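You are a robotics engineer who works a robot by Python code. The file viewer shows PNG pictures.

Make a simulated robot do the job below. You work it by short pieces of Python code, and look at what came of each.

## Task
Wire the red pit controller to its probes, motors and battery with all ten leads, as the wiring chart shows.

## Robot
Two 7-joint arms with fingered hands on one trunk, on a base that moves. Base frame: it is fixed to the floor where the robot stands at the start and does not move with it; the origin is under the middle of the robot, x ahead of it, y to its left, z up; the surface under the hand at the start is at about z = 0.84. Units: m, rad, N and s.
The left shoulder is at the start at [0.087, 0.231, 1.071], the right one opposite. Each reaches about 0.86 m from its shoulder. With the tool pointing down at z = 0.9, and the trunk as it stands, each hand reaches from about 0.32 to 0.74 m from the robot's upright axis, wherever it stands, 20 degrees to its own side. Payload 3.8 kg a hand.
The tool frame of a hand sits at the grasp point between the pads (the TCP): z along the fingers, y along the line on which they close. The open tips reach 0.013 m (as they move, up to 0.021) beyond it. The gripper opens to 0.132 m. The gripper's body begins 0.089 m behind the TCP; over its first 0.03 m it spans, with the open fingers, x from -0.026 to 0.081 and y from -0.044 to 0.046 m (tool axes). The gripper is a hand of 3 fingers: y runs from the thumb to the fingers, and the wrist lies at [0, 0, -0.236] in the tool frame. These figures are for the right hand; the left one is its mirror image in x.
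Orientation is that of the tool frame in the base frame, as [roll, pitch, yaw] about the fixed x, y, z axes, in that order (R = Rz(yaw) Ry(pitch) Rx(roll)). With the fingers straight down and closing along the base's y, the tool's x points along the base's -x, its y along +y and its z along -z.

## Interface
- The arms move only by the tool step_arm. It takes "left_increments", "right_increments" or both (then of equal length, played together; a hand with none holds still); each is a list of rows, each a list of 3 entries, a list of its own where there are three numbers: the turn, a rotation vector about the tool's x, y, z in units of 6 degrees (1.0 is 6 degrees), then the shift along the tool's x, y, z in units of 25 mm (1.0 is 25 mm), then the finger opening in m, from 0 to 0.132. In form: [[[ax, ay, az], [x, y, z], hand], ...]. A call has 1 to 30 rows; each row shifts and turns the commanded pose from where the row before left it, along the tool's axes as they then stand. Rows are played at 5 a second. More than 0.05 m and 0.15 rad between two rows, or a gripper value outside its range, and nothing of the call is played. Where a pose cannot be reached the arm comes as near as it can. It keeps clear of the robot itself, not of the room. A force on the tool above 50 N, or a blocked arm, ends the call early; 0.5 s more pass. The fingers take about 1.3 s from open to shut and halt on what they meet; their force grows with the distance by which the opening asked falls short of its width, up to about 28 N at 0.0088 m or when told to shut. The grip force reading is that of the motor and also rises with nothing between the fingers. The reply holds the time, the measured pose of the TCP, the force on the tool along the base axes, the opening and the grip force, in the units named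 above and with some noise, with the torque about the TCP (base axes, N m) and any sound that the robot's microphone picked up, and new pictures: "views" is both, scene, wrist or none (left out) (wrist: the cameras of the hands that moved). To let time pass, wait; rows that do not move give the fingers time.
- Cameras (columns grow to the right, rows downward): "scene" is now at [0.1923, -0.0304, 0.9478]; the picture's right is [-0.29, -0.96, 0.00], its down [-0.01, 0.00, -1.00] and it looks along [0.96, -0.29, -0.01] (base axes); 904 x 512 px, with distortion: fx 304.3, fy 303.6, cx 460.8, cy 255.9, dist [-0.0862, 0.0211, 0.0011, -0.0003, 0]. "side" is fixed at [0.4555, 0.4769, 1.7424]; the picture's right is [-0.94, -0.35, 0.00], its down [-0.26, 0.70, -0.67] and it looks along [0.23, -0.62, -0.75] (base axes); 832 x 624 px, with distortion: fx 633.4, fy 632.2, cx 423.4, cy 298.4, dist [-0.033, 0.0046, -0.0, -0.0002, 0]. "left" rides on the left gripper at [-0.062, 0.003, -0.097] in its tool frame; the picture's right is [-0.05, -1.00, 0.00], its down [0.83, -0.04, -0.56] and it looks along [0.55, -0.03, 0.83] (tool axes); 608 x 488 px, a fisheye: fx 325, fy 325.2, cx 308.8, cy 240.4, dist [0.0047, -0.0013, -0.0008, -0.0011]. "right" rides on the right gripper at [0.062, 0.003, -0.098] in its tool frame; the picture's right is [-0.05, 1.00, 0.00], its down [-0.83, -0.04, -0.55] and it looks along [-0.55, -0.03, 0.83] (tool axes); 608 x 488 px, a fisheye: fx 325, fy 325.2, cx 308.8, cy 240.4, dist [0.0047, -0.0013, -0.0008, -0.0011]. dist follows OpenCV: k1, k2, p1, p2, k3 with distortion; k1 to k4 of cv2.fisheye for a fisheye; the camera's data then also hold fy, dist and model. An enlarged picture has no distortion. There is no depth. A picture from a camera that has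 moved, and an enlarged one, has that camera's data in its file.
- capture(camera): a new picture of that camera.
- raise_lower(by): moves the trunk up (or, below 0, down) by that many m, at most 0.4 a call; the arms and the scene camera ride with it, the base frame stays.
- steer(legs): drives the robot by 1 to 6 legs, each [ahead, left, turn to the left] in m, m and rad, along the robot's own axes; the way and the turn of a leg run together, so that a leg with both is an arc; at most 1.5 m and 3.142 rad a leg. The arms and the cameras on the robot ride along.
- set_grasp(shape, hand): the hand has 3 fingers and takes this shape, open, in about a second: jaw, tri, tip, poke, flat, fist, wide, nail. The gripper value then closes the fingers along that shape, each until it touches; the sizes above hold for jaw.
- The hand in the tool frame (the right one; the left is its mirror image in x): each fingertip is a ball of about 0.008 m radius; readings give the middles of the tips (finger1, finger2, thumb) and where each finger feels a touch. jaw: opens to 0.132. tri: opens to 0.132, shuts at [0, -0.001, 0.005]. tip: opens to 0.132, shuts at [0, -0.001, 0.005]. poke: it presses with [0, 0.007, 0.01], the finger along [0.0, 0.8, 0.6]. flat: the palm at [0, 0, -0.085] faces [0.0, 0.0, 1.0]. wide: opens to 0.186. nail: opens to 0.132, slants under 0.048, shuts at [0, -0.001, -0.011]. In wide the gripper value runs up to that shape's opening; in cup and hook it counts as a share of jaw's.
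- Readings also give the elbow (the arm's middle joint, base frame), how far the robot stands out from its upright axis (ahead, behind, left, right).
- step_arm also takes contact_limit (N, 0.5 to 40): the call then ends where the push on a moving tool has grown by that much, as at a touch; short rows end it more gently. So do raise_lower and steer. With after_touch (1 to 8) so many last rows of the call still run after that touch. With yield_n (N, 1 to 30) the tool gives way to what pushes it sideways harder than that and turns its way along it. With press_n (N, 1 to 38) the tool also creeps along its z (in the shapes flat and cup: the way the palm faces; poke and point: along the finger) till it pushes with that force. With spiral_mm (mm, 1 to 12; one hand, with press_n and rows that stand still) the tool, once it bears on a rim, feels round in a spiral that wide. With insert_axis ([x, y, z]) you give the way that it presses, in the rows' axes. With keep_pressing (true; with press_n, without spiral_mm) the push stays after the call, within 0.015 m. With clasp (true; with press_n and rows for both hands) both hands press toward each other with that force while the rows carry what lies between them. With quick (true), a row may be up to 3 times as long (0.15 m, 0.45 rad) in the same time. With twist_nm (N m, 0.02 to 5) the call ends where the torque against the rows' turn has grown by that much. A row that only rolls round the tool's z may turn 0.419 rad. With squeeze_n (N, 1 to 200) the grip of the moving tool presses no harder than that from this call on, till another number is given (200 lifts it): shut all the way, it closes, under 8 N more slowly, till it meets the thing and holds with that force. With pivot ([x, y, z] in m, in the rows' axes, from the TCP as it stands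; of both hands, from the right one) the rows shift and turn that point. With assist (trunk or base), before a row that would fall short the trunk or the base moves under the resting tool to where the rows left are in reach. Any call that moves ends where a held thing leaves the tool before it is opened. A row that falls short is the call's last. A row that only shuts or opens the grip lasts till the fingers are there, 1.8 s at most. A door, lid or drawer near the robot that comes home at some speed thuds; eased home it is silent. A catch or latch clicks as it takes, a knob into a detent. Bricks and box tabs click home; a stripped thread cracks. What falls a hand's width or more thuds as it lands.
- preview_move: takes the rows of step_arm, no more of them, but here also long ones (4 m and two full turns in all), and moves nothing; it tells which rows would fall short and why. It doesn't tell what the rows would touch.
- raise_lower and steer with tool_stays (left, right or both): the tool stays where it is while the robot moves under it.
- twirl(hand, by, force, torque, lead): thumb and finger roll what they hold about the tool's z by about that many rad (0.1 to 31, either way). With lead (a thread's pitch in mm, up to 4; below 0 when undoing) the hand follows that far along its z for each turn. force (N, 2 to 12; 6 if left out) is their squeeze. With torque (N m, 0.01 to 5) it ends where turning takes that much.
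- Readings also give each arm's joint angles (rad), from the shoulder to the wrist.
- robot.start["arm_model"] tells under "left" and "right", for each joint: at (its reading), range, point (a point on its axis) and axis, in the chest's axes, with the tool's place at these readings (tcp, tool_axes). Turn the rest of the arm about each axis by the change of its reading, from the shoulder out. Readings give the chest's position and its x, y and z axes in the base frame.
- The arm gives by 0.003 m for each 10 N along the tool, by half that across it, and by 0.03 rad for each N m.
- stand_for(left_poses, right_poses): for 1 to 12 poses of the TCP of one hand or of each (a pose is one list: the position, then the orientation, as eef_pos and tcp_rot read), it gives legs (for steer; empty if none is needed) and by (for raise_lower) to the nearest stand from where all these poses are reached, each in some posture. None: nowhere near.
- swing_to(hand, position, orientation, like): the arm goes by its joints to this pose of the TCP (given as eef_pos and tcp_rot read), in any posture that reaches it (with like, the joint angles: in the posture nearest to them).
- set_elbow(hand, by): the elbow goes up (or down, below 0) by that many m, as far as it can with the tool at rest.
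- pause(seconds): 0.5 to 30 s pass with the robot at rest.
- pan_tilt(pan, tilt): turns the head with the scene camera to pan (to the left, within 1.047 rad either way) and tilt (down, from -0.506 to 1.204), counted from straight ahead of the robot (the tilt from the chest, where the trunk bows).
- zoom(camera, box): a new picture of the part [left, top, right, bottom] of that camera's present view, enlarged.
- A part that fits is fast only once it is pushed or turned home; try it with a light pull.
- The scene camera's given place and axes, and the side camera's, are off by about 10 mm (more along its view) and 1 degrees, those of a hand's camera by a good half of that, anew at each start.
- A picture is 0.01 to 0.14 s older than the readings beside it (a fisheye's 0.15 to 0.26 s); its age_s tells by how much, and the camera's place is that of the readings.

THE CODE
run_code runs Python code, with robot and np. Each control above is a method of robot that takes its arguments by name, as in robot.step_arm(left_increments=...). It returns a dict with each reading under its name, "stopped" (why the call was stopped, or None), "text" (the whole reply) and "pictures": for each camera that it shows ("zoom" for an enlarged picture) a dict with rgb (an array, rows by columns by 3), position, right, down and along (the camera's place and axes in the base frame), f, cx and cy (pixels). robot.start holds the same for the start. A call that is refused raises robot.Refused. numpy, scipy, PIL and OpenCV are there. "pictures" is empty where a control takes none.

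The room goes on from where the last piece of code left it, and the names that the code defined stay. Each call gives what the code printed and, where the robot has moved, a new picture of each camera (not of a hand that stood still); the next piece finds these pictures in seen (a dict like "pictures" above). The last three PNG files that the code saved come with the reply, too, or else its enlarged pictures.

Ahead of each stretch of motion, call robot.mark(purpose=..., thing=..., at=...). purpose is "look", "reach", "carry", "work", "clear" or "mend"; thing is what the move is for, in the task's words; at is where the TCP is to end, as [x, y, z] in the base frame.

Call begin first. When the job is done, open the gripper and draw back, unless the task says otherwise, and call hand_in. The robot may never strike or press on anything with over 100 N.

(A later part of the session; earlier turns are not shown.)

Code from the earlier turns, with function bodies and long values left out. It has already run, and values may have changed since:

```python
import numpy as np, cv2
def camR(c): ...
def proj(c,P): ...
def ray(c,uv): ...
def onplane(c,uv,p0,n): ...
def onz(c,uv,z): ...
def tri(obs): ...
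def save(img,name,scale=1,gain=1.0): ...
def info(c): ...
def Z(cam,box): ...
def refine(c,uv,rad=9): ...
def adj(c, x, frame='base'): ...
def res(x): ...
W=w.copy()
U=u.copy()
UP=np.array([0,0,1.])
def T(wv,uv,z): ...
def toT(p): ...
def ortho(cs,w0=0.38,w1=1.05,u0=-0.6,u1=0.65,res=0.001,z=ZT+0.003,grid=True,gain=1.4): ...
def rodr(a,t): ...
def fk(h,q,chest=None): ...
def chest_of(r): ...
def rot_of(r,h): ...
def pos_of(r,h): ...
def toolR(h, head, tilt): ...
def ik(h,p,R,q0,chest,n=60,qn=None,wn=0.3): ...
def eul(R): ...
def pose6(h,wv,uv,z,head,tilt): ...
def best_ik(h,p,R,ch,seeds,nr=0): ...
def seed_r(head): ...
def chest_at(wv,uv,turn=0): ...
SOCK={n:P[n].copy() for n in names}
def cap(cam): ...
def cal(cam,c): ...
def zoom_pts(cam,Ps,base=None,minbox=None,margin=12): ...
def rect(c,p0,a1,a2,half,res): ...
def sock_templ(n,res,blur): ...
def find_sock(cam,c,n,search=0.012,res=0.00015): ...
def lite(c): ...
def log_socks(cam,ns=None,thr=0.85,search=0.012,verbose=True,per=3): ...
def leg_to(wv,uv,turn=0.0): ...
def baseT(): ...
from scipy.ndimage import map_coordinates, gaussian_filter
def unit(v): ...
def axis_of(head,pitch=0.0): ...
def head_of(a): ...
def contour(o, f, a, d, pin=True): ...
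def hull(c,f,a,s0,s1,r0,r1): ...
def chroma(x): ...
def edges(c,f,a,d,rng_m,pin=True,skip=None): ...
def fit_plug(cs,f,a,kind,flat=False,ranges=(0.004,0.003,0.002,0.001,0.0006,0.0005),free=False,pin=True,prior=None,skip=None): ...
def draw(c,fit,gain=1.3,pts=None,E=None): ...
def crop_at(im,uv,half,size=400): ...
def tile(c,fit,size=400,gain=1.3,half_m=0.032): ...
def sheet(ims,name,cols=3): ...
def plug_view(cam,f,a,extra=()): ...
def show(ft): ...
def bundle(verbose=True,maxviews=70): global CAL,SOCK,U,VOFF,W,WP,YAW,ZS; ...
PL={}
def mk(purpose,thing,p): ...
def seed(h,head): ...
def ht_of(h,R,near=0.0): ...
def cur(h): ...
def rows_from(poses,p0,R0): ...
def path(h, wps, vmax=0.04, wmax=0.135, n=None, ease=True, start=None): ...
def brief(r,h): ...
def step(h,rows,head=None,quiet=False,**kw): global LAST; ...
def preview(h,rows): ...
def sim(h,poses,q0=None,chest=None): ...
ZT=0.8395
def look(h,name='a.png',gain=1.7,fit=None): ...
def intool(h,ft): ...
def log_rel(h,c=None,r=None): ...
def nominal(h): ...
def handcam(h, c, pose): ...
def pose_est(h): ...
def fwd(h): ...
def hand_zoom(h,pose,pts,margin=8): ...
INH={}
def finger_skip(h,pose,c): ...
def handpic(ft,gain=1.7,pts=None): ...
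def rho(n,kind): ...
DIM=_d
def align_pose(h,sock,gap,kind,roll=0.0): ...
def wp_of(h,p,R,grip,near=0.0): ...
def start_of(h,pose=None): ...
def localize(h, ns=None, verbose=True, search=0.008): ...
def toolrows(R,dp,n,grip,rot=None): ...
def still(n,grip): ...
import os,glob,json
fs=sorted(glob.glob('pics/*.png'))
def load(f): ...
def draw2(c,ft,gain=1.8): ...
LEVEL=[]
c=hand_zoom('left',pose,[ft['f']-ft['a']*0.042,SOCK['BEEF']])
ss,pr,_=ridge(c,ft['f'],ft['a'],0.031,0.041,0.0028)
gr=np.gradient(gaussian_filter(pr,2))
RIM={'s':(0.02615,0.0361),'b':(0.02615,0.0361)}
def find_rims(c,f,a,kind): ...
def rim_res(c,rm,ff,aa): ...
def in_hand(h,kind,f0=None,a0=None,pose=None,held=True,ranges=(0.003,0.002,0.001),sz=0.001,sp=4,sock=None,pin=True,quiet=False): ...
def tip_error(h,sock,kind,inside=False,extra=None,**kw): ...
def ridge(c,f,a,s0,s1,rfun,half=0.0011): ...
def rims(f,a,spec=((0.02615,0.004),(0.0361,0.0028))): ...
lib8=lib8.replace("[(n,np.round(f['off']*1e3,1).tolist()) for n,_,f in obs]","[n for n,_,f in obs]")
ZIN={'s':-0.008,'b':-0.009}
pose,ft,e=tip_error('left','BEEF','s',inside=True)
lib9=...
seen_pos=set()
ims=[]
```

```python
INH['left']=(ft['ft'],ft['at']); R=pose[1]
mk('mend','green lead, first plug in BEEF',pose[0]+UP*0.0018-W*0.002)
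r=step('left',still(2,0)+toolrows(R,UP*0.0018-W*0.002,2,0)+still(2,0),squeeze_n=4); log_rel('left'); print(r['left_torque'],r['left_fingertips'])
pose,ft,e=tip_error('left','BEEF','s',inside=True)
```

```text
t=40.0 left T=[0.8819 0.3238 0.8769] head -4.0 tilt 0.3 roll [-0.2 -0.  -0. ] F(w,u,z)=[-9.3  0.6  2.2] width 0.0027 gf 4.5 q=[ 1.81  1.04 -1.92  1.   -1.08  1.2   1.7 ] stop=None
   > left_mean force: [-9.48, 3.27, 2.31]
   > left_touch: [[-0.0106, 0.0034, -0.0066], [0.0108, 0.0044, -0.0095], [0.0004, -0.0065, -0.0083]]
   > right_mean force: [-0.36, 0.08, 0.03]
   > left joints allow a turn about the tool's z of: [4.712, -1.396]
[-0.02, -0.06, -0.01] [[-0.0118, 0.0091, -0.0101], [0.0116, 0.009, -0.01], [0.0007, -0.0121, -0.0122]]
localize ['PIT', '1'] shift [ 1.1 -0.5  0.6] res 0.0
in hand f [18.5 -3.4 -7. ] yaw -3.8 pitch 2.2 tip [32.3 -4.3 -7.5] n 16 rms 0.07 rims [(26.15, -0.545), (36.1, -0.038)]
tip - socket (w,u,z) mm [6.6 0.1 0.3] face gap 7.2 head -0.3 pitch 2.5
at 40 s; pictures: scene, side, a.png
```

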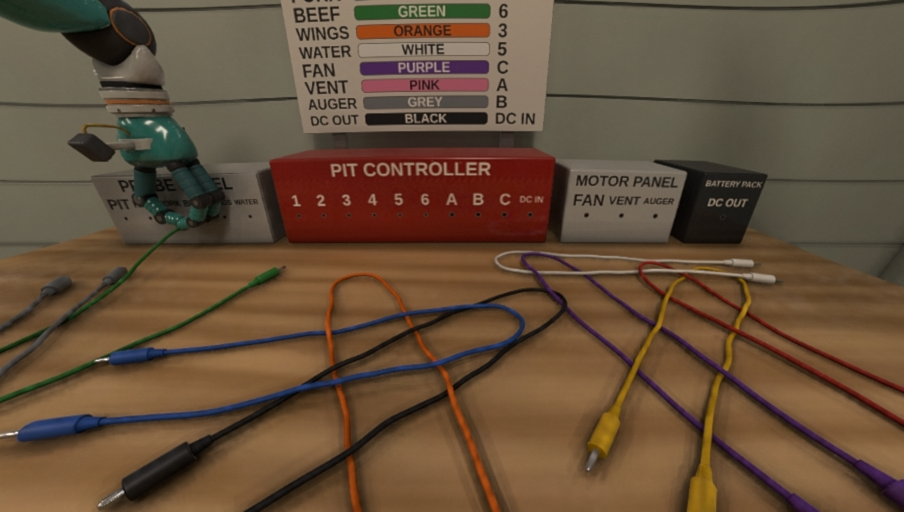

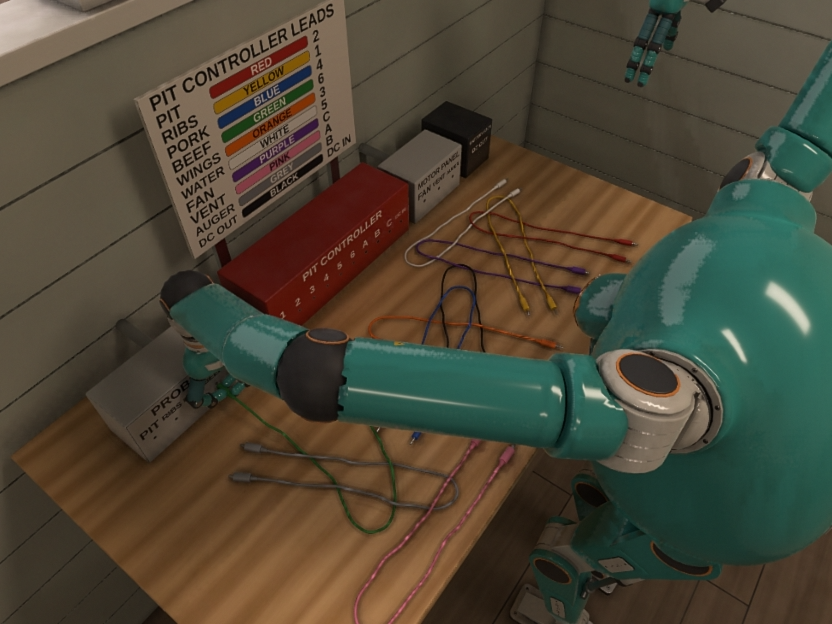

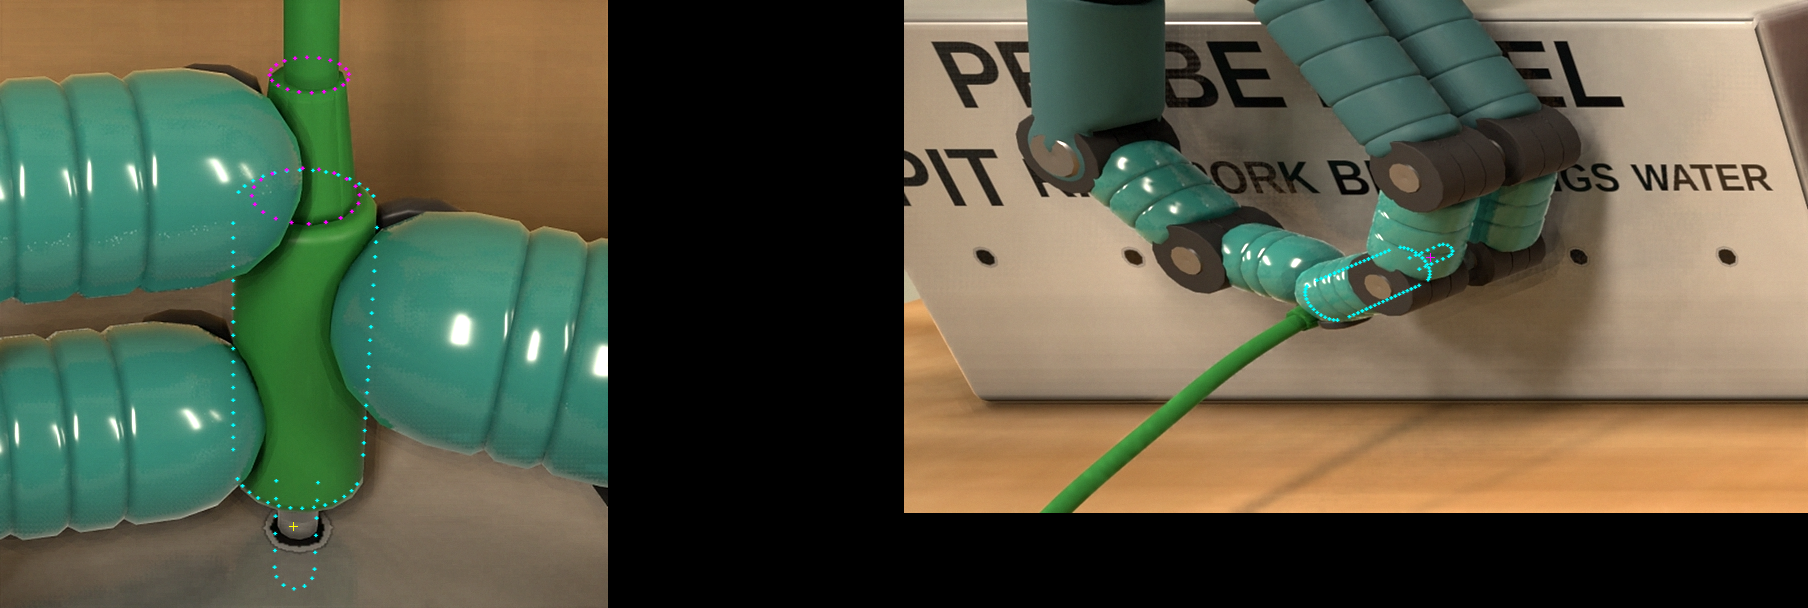

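```python
INH['left']=(ft['ft'],ft['at']); R=pose[1]
mk('mend','green lead, first plug in BEEF',pose[0]-W*0.003)
r=step('left',toolrows(R,-W*0.005,3,0)+still(3,0)); log_rel('left'); print(r['left_torque'],r['left_fingertips'])
pose,ft,e=tip_error('left','BEEF','s',inside=True)
```

```text
t=41.2 left T=[0.882  0.3219 0.8763] head -4.1 tilt 0.4 roll [-0.1 -0.  -0. ] F(w,u,z)=[3.1 0.8 1.9] width 0.0023 gf 4.1 q=[ 1.82  1.05 -1.92  1.02 -1.09  1.19  1.71] stop=None
   > left_mean force: [1.74, 0.52, 1.77]
   > left_touch: [[-0.0103, 0.0034, -0.0061], [0.0112, 0.0028, -0.008], [0.0024, -0.0055, -0.0068]]
   > right_mean force: [0.19, 0.33, -0.28]
   > left joints allow a turn about the tool's z of: [4.712, -1.396]
[0.0, 0.05, -0.01] [[-0.0114, 0.0094, -0.0101], [0.0116, 0.009, -0.01], [0.0007, -0.0121, -0.0122]]
localize ['PIT', '1'] shift [1.2 0.5 1.4] res 0.0
in hand f [19.  -3.7 -6.3] yaw -4.4 pitch 1.1 tip [32.7 -4.7 -6.6] n 16 rms 0.06 rims [(26.1, -0.687), (36.15, -0.038)]
tip - socket (w,u,z) mm [ 6.4 -0.   0.3] face gap 7.4 head 0.2 pitch 1.5
at 41 s; pictures: scene, side, a.png
```

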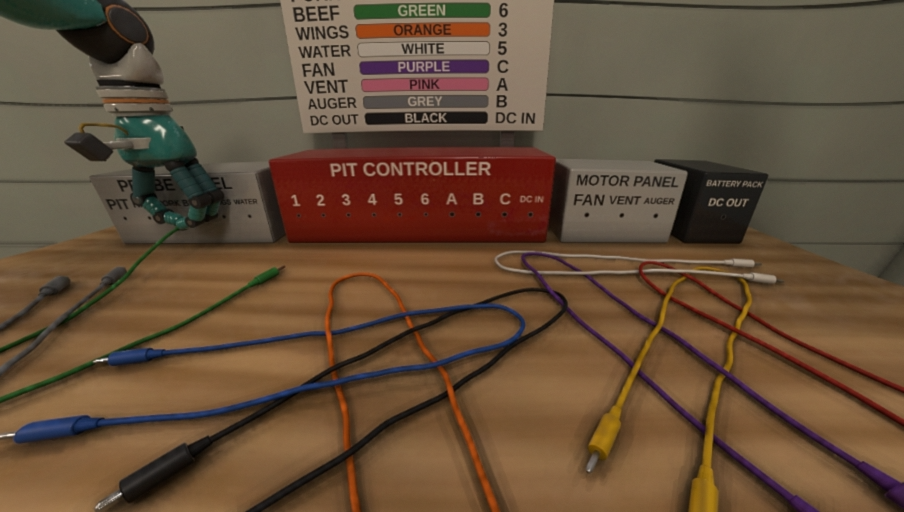

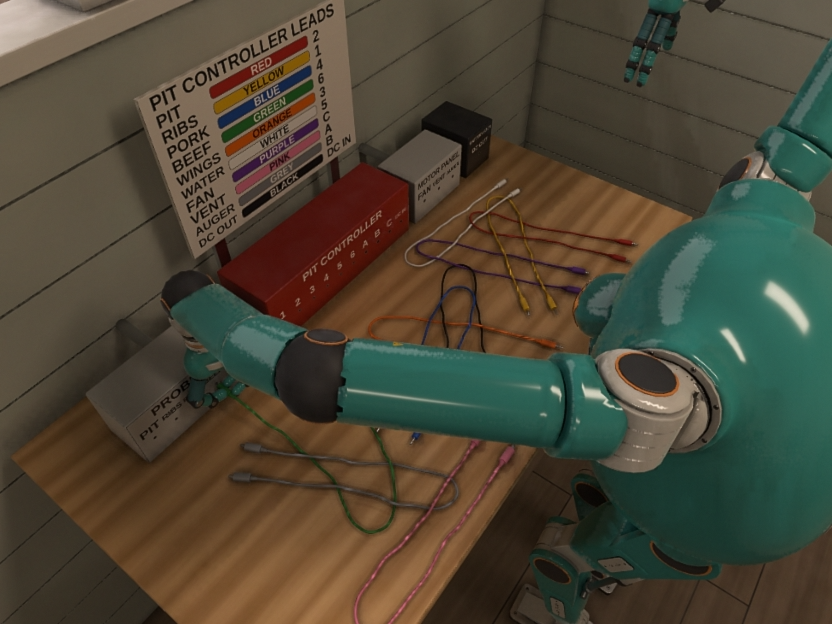

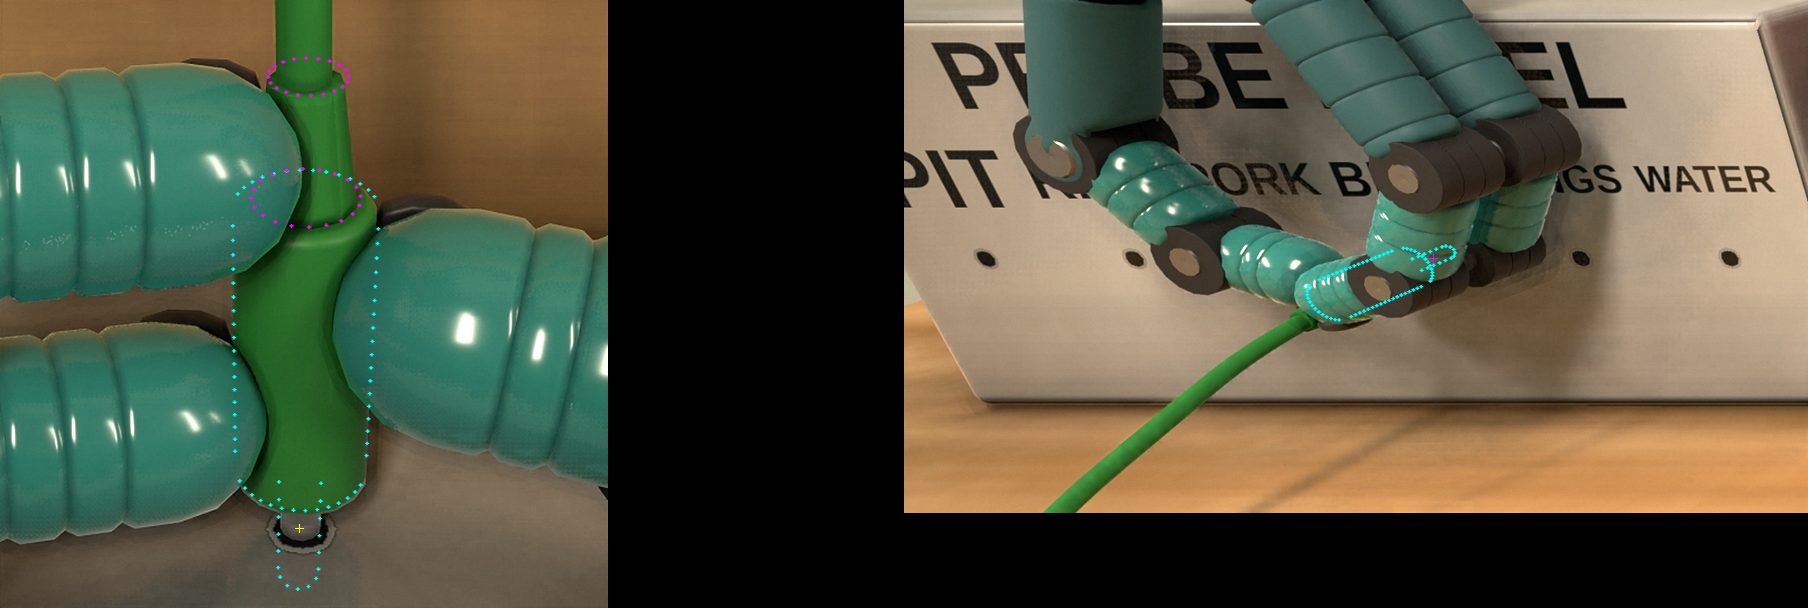

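```python
R=pose[1]; d=-W*0.0025-UP*0.0042
mk('mend','green lead, first plug in BEEF',pose[0]+d)
r=step('left',toolrows(R,W*0.0005,1,0.016)+still(1,0.016)+toolrows(R,d,2,0.016)+still(2,0.016)); log_rel('left'); print(r['left_torque'],r['left_fingertips'])
INH['left']=(np.array([0.0215,-0.0037,-0.011]),ft['at'])
pose,ft,e=tip_error('left','BEEF','s',inside=True,sz=0.01)
```

```text
t=43.4 left T=[0.8795 0.3221 0.8731] head -4.1 tilt 0.4 roll [ 0. -0.  0.] F(w,u,z)=[-0.5 -0.2  0.4] width 0.0151 gf 0.0 q=[ 1.81  1.06 -1.92  1.03 -1.09  1.18  1.71] stop=None
   > left_mean force: [0.19, -0.36, -0.04]
   > right_mean force: [0.1, -0.29, -0.12]
   > left joints allow a turn about the tool's z of: [4.712, -1.396]
[-0.02, 0.02, 0.02] [[-0.0123, 0.0158, -0.0109], [0.0115, 0.0159, -0.0105], [0.0003, -0.0159, -0.0115]]
localize ['PIT', '1'] shift [0.7 0.  1.3] res 0.0
in hand f [ 22.   -3.1 -10.3] yaw -4.9 pitch 1.1 tip [ 35.8  -4.2 -10.6] n 44 rms 0.03 rims [(26.05, -0.658), (36.2, -0.038)]
tip - socket (w,u,z) mm [6.9 0.2 0.1] face gap 6.9 head 0.7 pitch 1.5
at 43 s; pictures: scene, left, side, a.png
```

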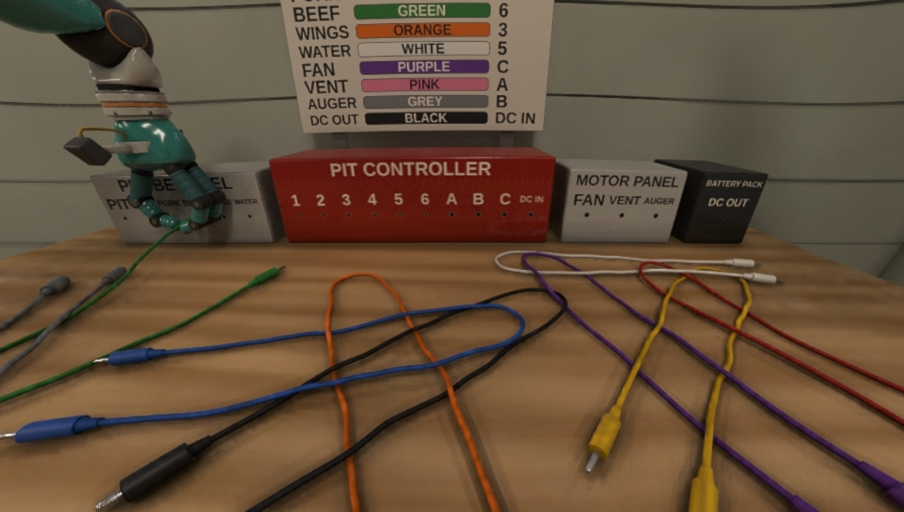

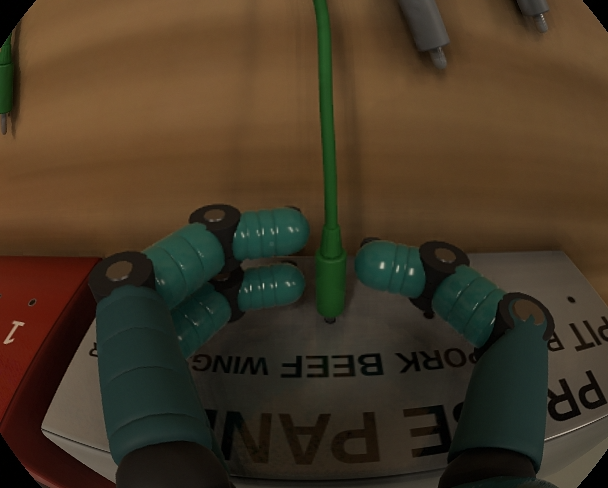

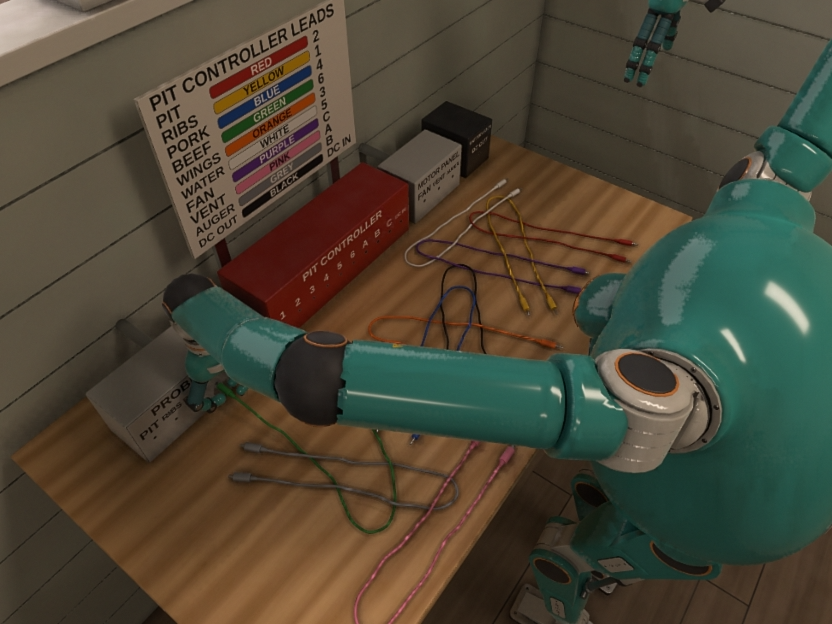

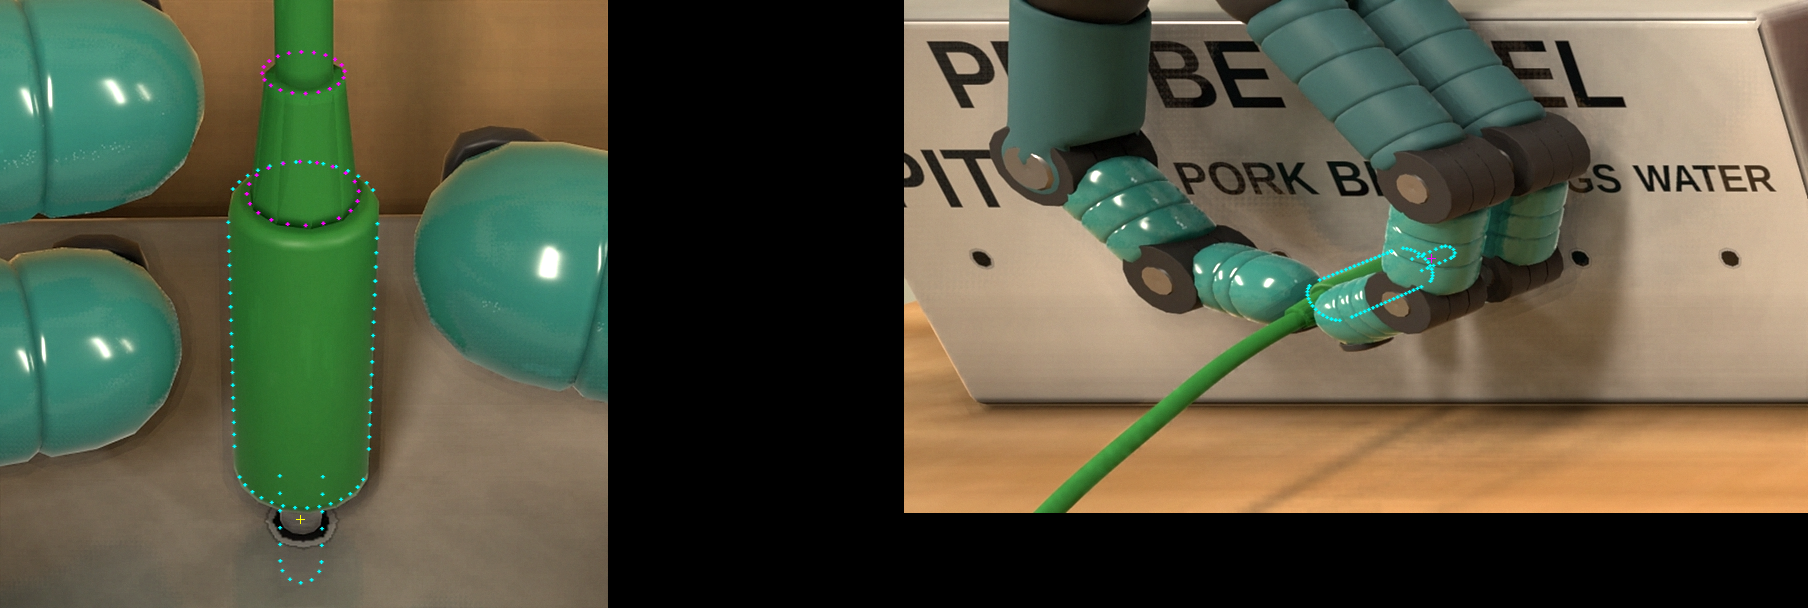

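```python
INH['left']=(ft['ft'],ft['at']); R=pose[1]
mk('work','green lead, first plug into BEEF',pose[0]+W*0.007)
r=step('left',toolrows(R,U*0.0008,1,0.012)+still(3,0),squeeze_n=18); print(r['left_torque'],r['left_fingertips'])
pose,ft,e=tip_error('left','BEEF','s',inside=True,sz=0.01); INH['left']=(ft['ft'],ft['at'])
```

```text
t=44.8 left T=[0.8795 0.3221 0.873 ] head -4.1 tilt 0.4 roll [-0.1 -0.  -0. ] F(w,u,z)=[-0.8 -0.2  0.3] width 0.0055 gf 18.0 q=[ 1.81  1.06 -1.92  1.03 -1.09  1.18  1.71] stop=None
   > left_mean force: [-0.21, -0.1, 0.15]
   > left_touch: [[-0.0105, 0.0043, -0.0098], [0.0116, 0.005, -0.0112], [0.0012, -0.0051, -0.0119]]
   > right_mean force: [-0.23, -0.09, -0.04]
   > left joints allow a turn about the tool's z of: [4.712, -1.396]
[-0.01, 0.01, 0.0] [[-0.0113, 0.0088, -0.0113], [0.0125, 0.0104, -0.0106], [0.0, -0.0116, -0.0124]]
localize ['PIT', '1'] shift [0.6 0.  1.3] res 0.0
in hand f [ 21.7  -3.1 -10.6] yaw -4.7 pitch 0.3 tip [ 35.5  -4.2 -10.7] n 20 rms 0.06 rims [(26.1, -0.666), (36.15, -0.028)]
tip - socket (w,u,z) mm [6.5 0.1 0.2] face gap 7.3 head 0.5 pitch 0.8
at 45 s; pictures: scene, left, side, a.png
```

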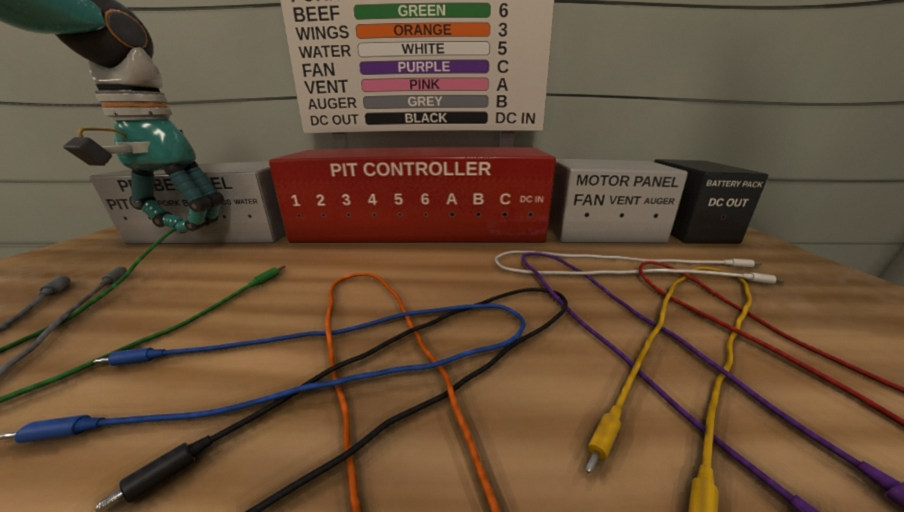

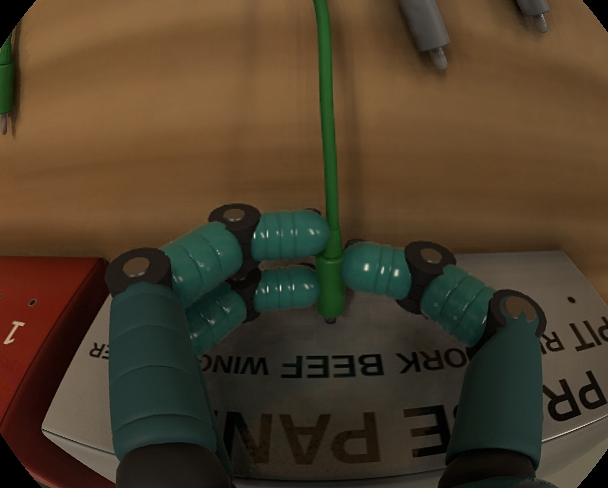

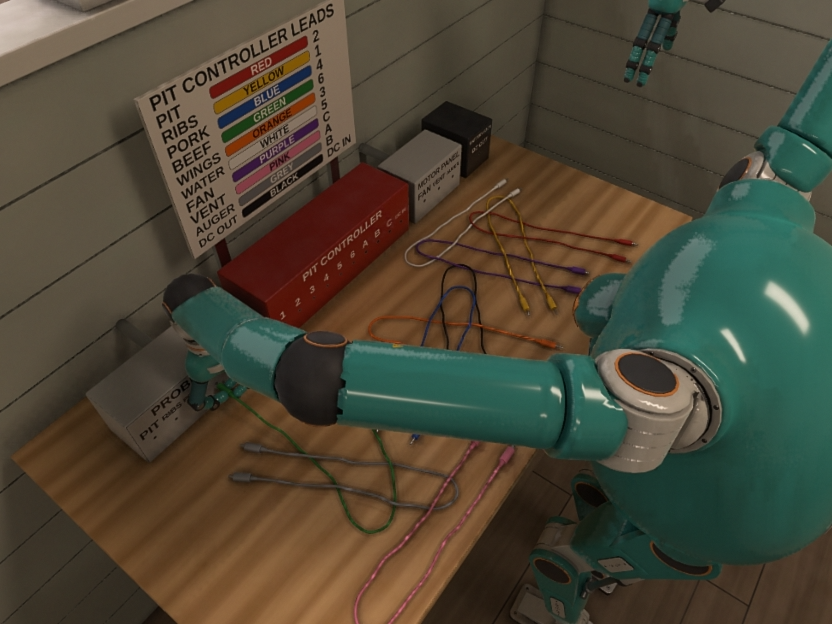

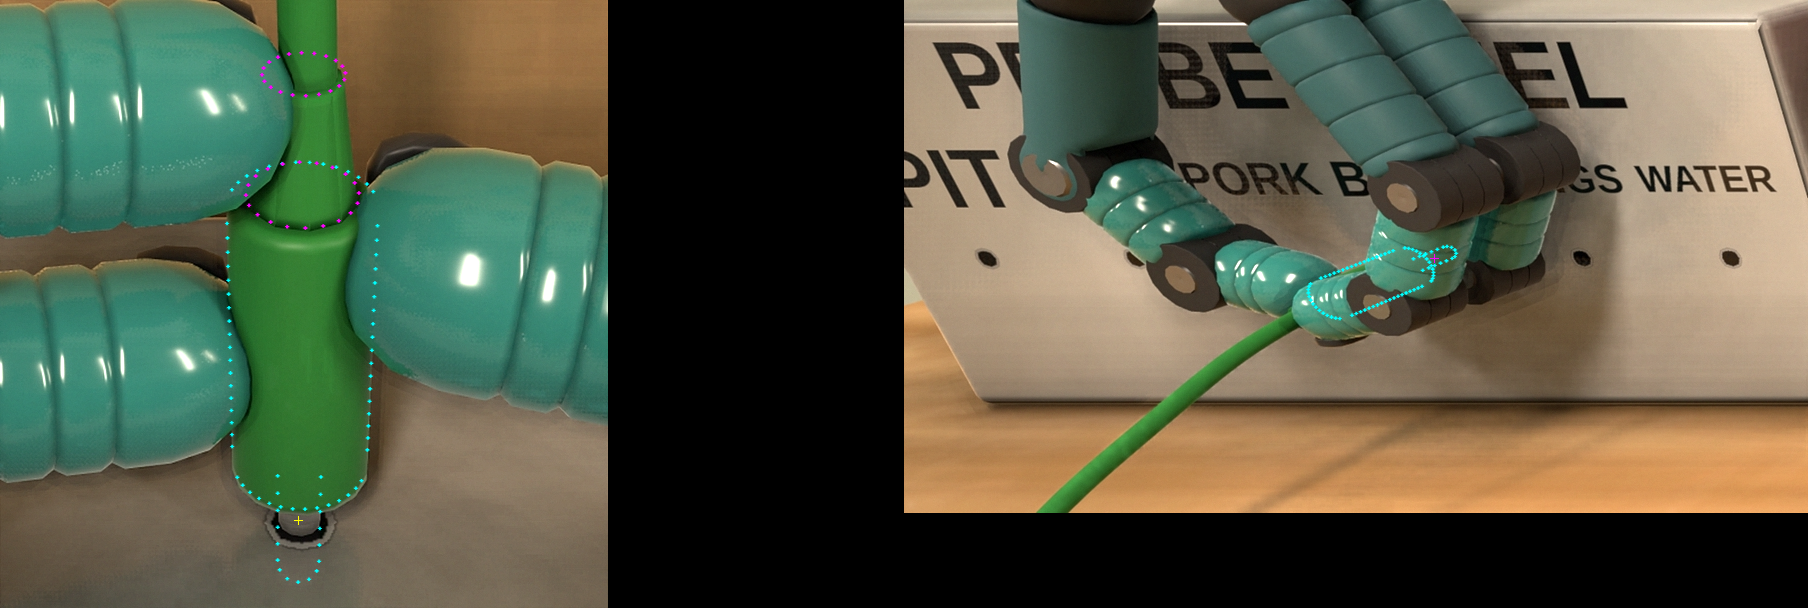

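```python
R=pose[1]
for k in range(5):
    r=step('left',toolrows(R,W*0.003,1,0)+still(2,0),quiet=True)
    F=toT(np.array(r['left_mean force'])) if 'left_mean force' in r else None
    ps_,_=localize('left',verbose=False); x=in_hand('left','s',pose=ps_,sock='BEEF',sz=0.01,quiet=True)
    print(k,'F',np.round(F,1),'tq',np.round(toT(np.array(r['left_torque'])),2),'gap %.1f'%((SOCK['BEEF']-x['f'])@W*1e3),'f',np.round(x['ft']*1e3,1),np.round(head_of(x['a']),1),[l for l in r['text'].split('\n') if 'sound' in l or 'click' in l or 'heard' in l])
    if -F[0]>16: break
brief(r,'left'); pose,ft,e=tip_error('left','BEEF','s',inside=True,sz=0.01); INH['left']=(ft['ft'],ft['at'])
```

```text
0 F [-5.8  0.2  0.5] tq [-0.   -0.06 -0.02] gap 7.2 f [ 21.3  -2.9 -10.9] [0.3 1.1] []
1 F [-9.6  0.3  0.6] tq [ 0.01 -0.12 -0.01] gap 5.6 f [ 21.1  -2.9 -10.7] [0.3 1.2] []
2 F [-14.9  -0.8   1.6] tq [ 0.   -0.18  0.01] gap 4.9 f [ 20.6  -2.6 -10.9] [-0.4  1. ] []
3 F [-11.2   0.4   1.9] tq [-0.   -0.13 -0.04] gap -0.6 f [ 22.2  -2.9 -10.7] [0.1 4.5] ['heard: snap']
4 F [-18.1  -0.5   2.1] tq [ 0.02 -0.2  -0.01] gap -0.5 f [ 21.7  -2.7 -10.9] [-0.3  4.4] []
t=48.3 left T=[0.8866 0.324  0.8725] head -4.1 tilt 0.1 roll [-0.1 -0.  -0. ] F(w,u,z)=[-17.5  -0.3   3. ] width 0.0054 gf 17.9 q=[ 1.79  1.01 -1.91  0.94 -1.08  1.21  1.67] stop=None
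   > left_mean force: [-17.52, 4.67, 2.09]
   > left_touch: [[-0.0114, 0.0045, -0.0113], [0.0115, 0.0054, -0.0108], [0.0003, -0.0051, -0.0125]]
   > right_mean force: [-0.17, -0.48, -0.06]
   > left joints allow a turn about the tool's z of: [4.712, -1.396]
localize ['PIT', '1'] shift [1.2 0.4 1.3] res 0.0
in hand f [ 21.7  -2.7 -10.9] yaw -3.8 pitch 4.3 tip [ 35.4  -3.6 -11.9] n 20 rms 0.04 rims [(26.1, -0.672), (36.15, -0.042)]
tip - socket (w,u,z) mm [14.3  0.2  1.2] face gap -0.5 head -0.2 pitch 4.4
at 48 s; pictures: scene, left, side, a.png
```

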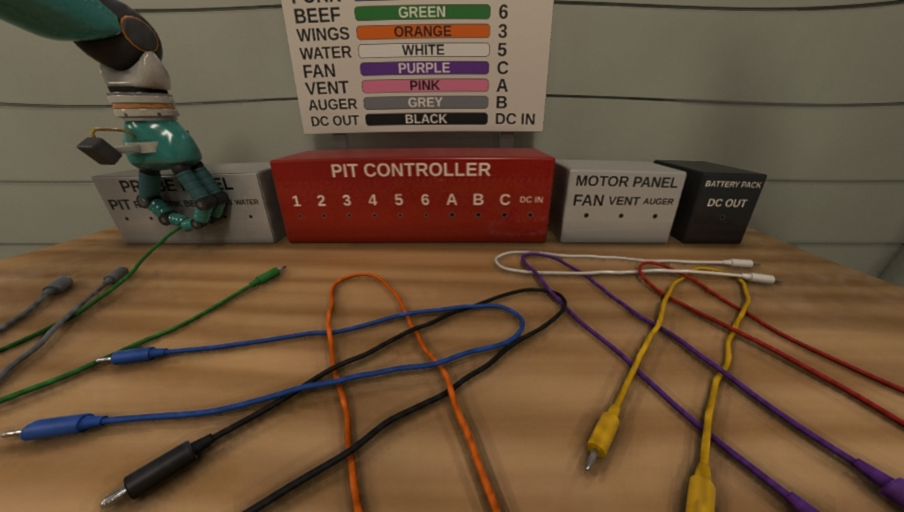

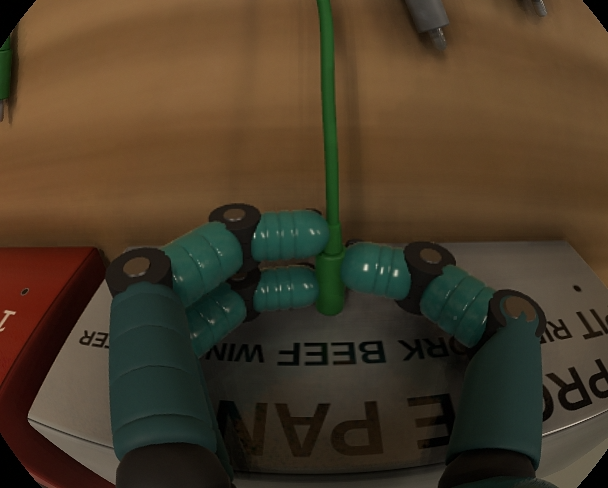

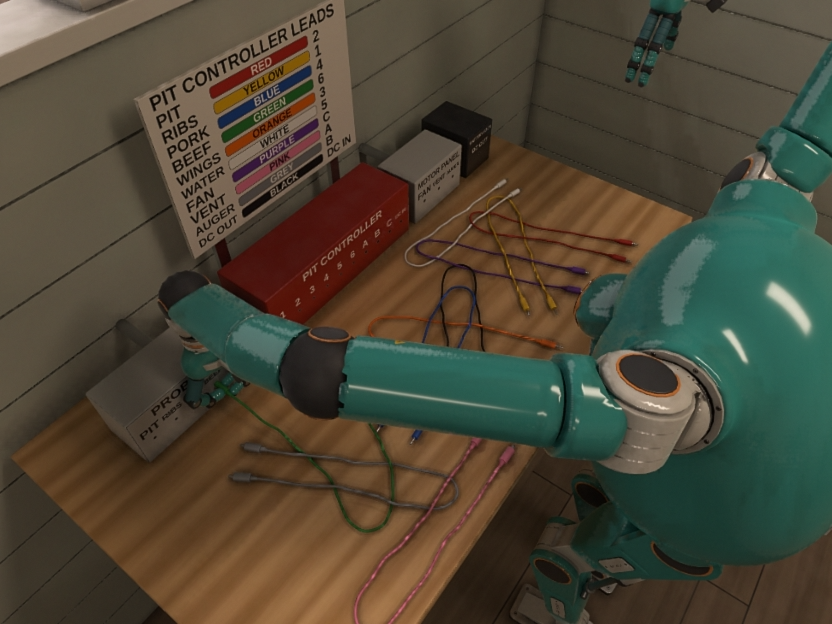

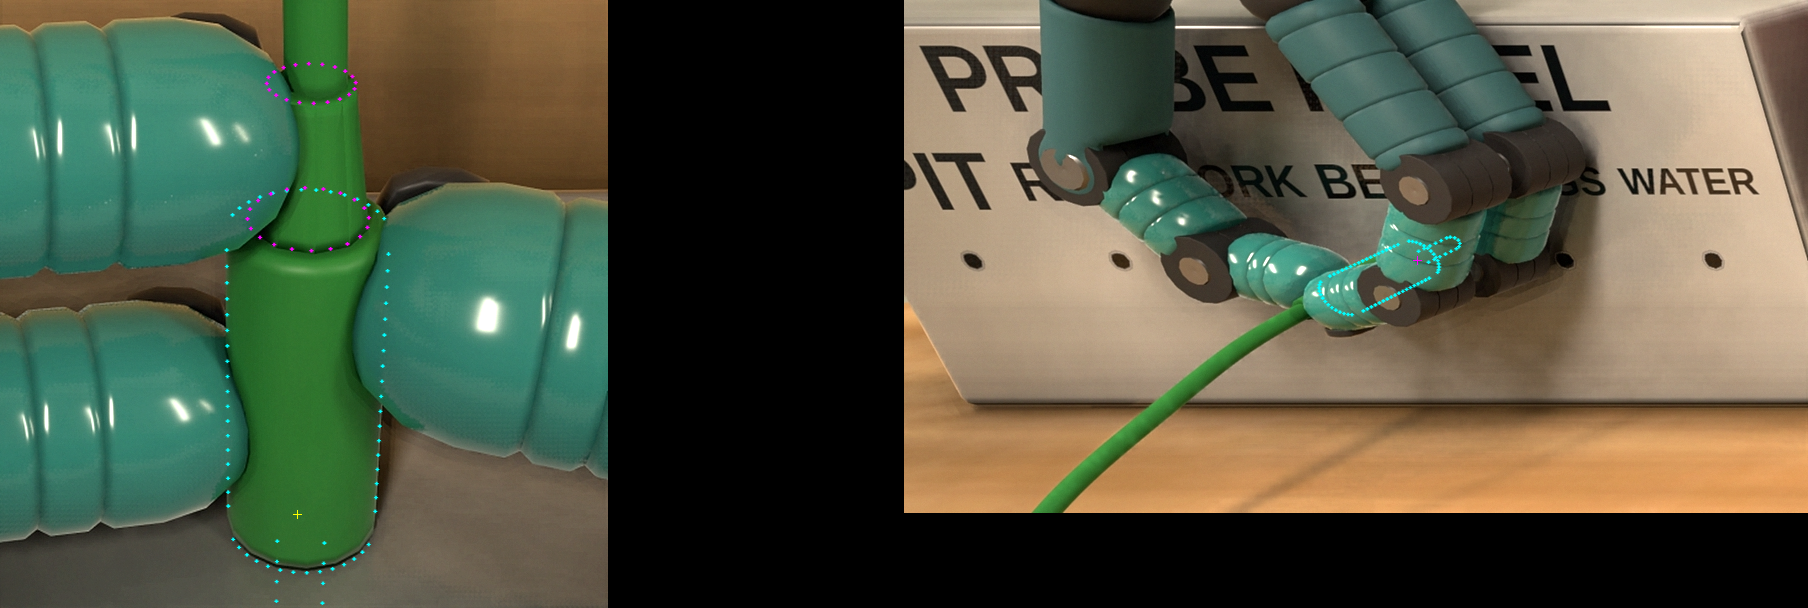

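```python
R=pose[1]
mk('work','green lead, light pull at BEEF',pose[0])
r=step('left',toolrows(R,-W*0.0088,3,0)+still(3,0)); print(toT(np.array(r['left_mean force'])))
pose,ft,e=tip_error('left','BEEF','s',inside=True,sz=0.01)
```

```text
t=49.6 left T=[0.8857 0.324  0.8751] head -4.0 tilt 0.4 roll [-0. -0. -0.] F(w,u,z)=[-1.4 -0.7  2.1] width 0.0054 gf 17.7 q=[ 1.8   1.03 -1.91  0.98 -1.09  1.19  1.69] stop=None
   > left_mean force: [-1.39, 0.06, 1.6]
   > left_touch: [[-0.0113, 0.0037, -0.0113], [0.0106, 0.006, -0.0116], [-0.0001, -0.0047, -0.012]]
   > right_mean force: [-0.19, 0.12, -0.04]
   > left joints allow a turn about the tool's z of: [4.712, -1.396]
[-1.3496 -0.3382  1.6   ]
localize ['PIT', '1'] shift [ 1.1 -0.   0.4] res 0.0
in hand f [ 22.9  -2.9 -10.5] yaw -3.8 pitch 3.5 tip [ 36.6  -3.8 -11.4] n 22 rms 0.06 rims [(26.1, -0.643), (36.15, -0.033)]
tip - socket (w,u,z) mm [14.3  0.   1.1] face gap -0.5 head -0.3 pitch 3.9
at 50 s; pictures: scene, side, a.png
```

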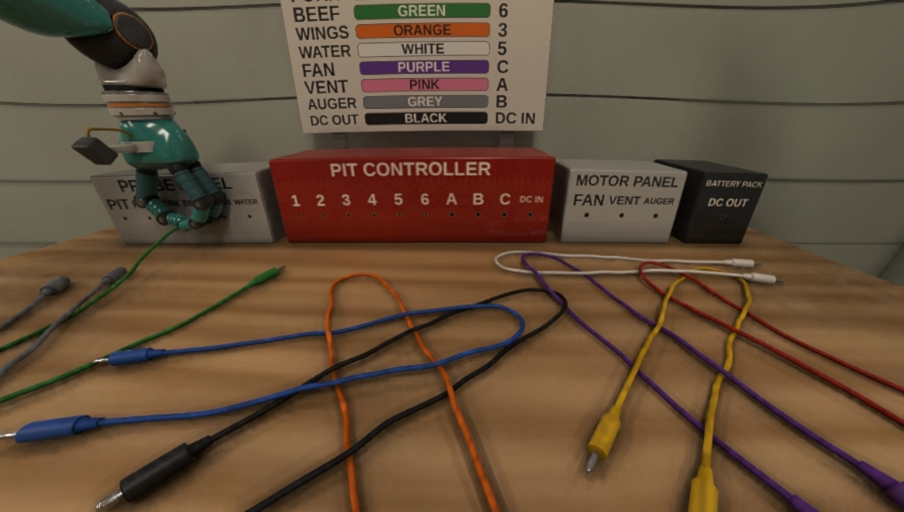

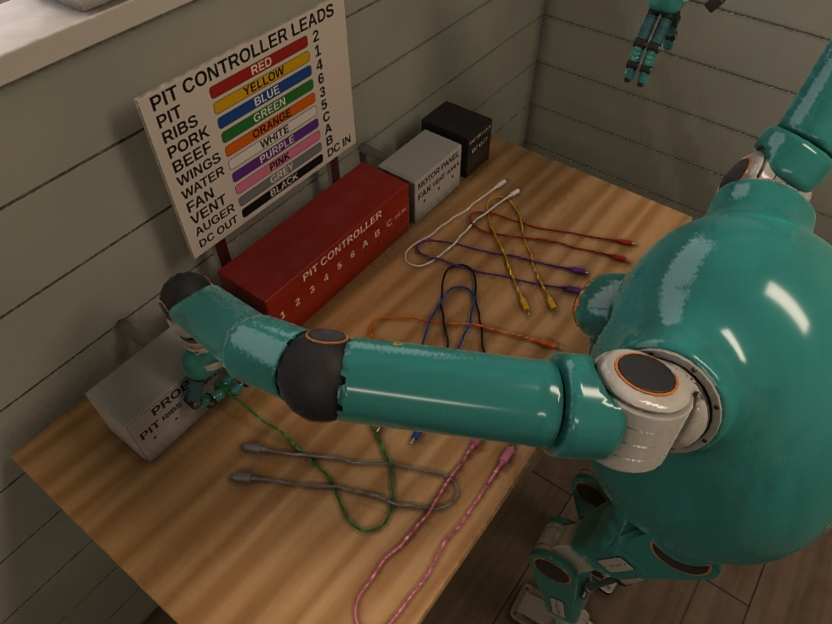

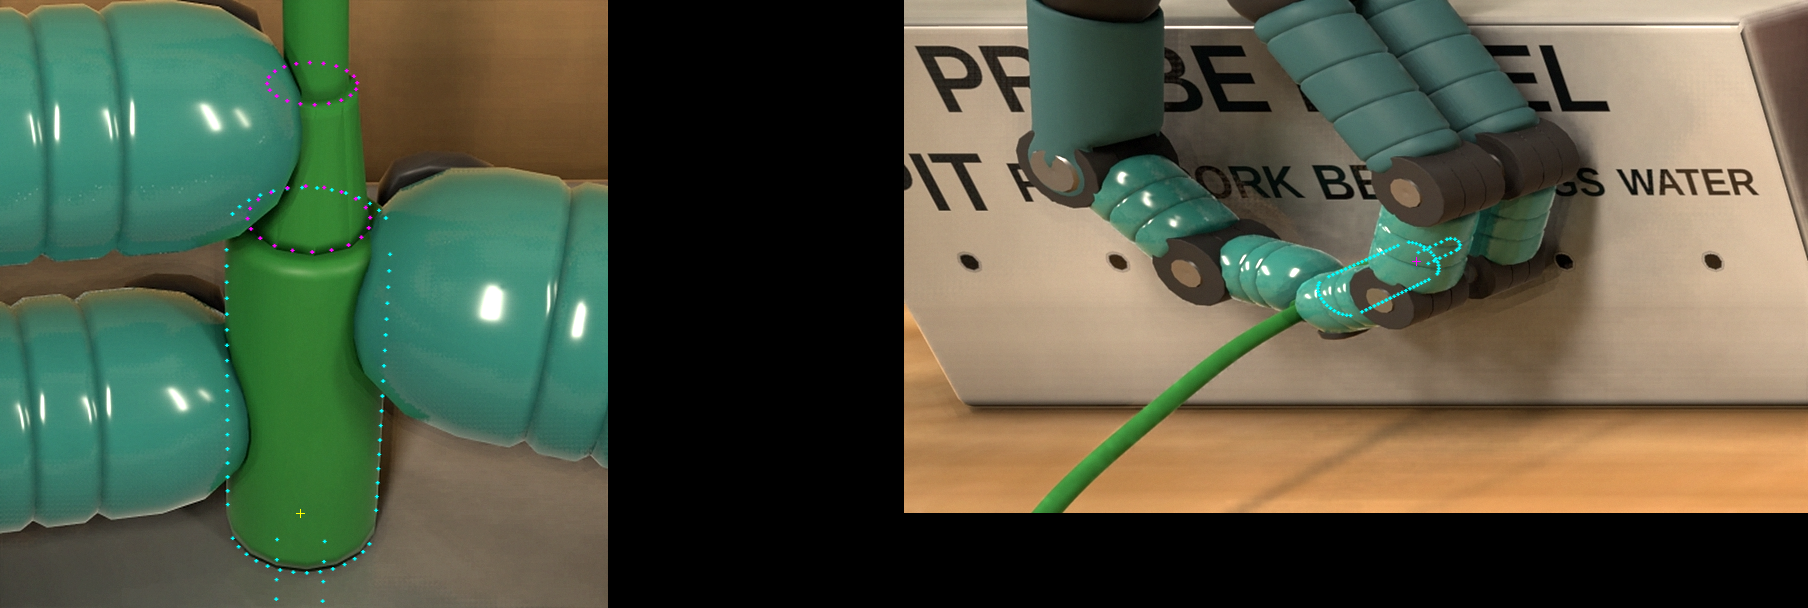

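```python
lib10=r'''
def meanF(r,h): return toT(np.array(r[h+'_mean force']))
def gap_of(h,sock,kind):
    ps_,_=localize(h,verbose=False); x=in_hand(h,kind,pose=ps_,sock=sock,sz=0.01,quiet=True); return (SOCK[sock]-x['f'])@W,ps_,x
def find_plug(name,kind,f,a,cams=('scene',),ranges=(0.006,0.004,0.003,0.002,0.001,0.0006,0.0005),pic='b.png',flat=0.001):
    cs=[plug_view(c,f,a) for c in cams]; ft=fit_plug(cs,f,a,kind,flat=flat,ranges=ranges); PL[name]=ft; print(name,show(ft))
    if pic: sheet([tile(c,ft,400,1.5,0.04) for c in cs],pic)
    return ft
S_GRIP=0.022
def grasp_pose(h,ft,lift=0.0):
    hd=head_of(ft['a'])[0]; a0=axis_of(hd); R=toolR(h,hd,0)
    p=ft['f']-a0*S_GRIP+R[:,1]*0.001; p[2]=ZT-0.0028+lift; return p,hd
'''
open('lib10.py','w').write(lib10); exec(lib10)
ZT=0.840
R=pose[1]
r=step('left',toolrows(R,-W*0.0024,1,0)+still(3,0),quiet=True); F=meanF(r,'left'); gp,pose,x=gap_of('left','BEEF','s'); print('pull',F,'gap',gp)
g=find_plug('G2','s',PL['G2']['f'],PL['G2']['a'])
if F[0]>2 and gp<0.001:
    mk('clear','green lead, first plug',pose[0]+UP*0.02-W*0.004)
    r=step('left',toolrows(R,W*0.0012,1,0.019)+still(1,0.019),quiet=True); print(r['left_width'],r['left_fingertips'])
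    pg,hd=grasp_pose('left',g,0.012); mk('reach','green lead, second plug',pg)
    st=start_of('left')
    rows,ps,he=path('left',[(st[0]+UP*0.022-W*0.004,-4,0,0.022),(T(0.835,0.225,0.905),-14,0,0.022),(pg+UP*0.018,hd,0,0.022),(pg,hd,0,0.022)],vmax=0.03,start=st)
    pv=preview('left',rows); print(len(rows),pv[:60])
    if pv.startswith('every'):
        r=step('left',rows,head=he); log_rel('left')
        pose=pose_est('left'); ft=in_hand('left','s',(g['f']-pose[0])@pose[1],g['a']@pose[1],pose,held=False); print(show(ft)); save(draw2(ft['cs'][0],ft),'a.png')
```

```text
pull [5.6879 0.4478 1.45  ] gap -0.00046896139469695535
G2 f(T)=[0.8128 0.1571 0.8454] head -20.4 pitch 0.0 n=63 rms=0.07
0.0169 [[-0.0125, 0.0183, -0.0109], [0.012, 0.0174, -0.01], [0.0003, -0.0187, -0.0129]]
9 every row is in reach
left fingertips at the last pose, as n
t=53.7 left T=[0.7906 0.1628 0.8493] head -20.2 tilt -0.2 roll [ 0.3  0.  -0. ] F(w,u,z)=[ 0.2  0.2 -0.8] width 0.0214 gf 0.1 q=[ 1.94  1.02 -1.97  1.64 -1.31  1.02  2.09] stop=None
   > left joints allow a turn about the tool's z of: [5.061, -1.222]
in hand f [21.3 -1.6  4. ] yaw 0.4 pitch -0.0 tip [35.1 -1.5  4. ] n 61 rms 0.03 rims [(26.1, -0.655), (36.1, -0.042)]
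f(T)=[0.8112 0.1571 0.8446] head -20.7 pitch -0.2 n=61 rms=0.03
at 54 s; pictures: scene, left, side, b.png, a.png
```

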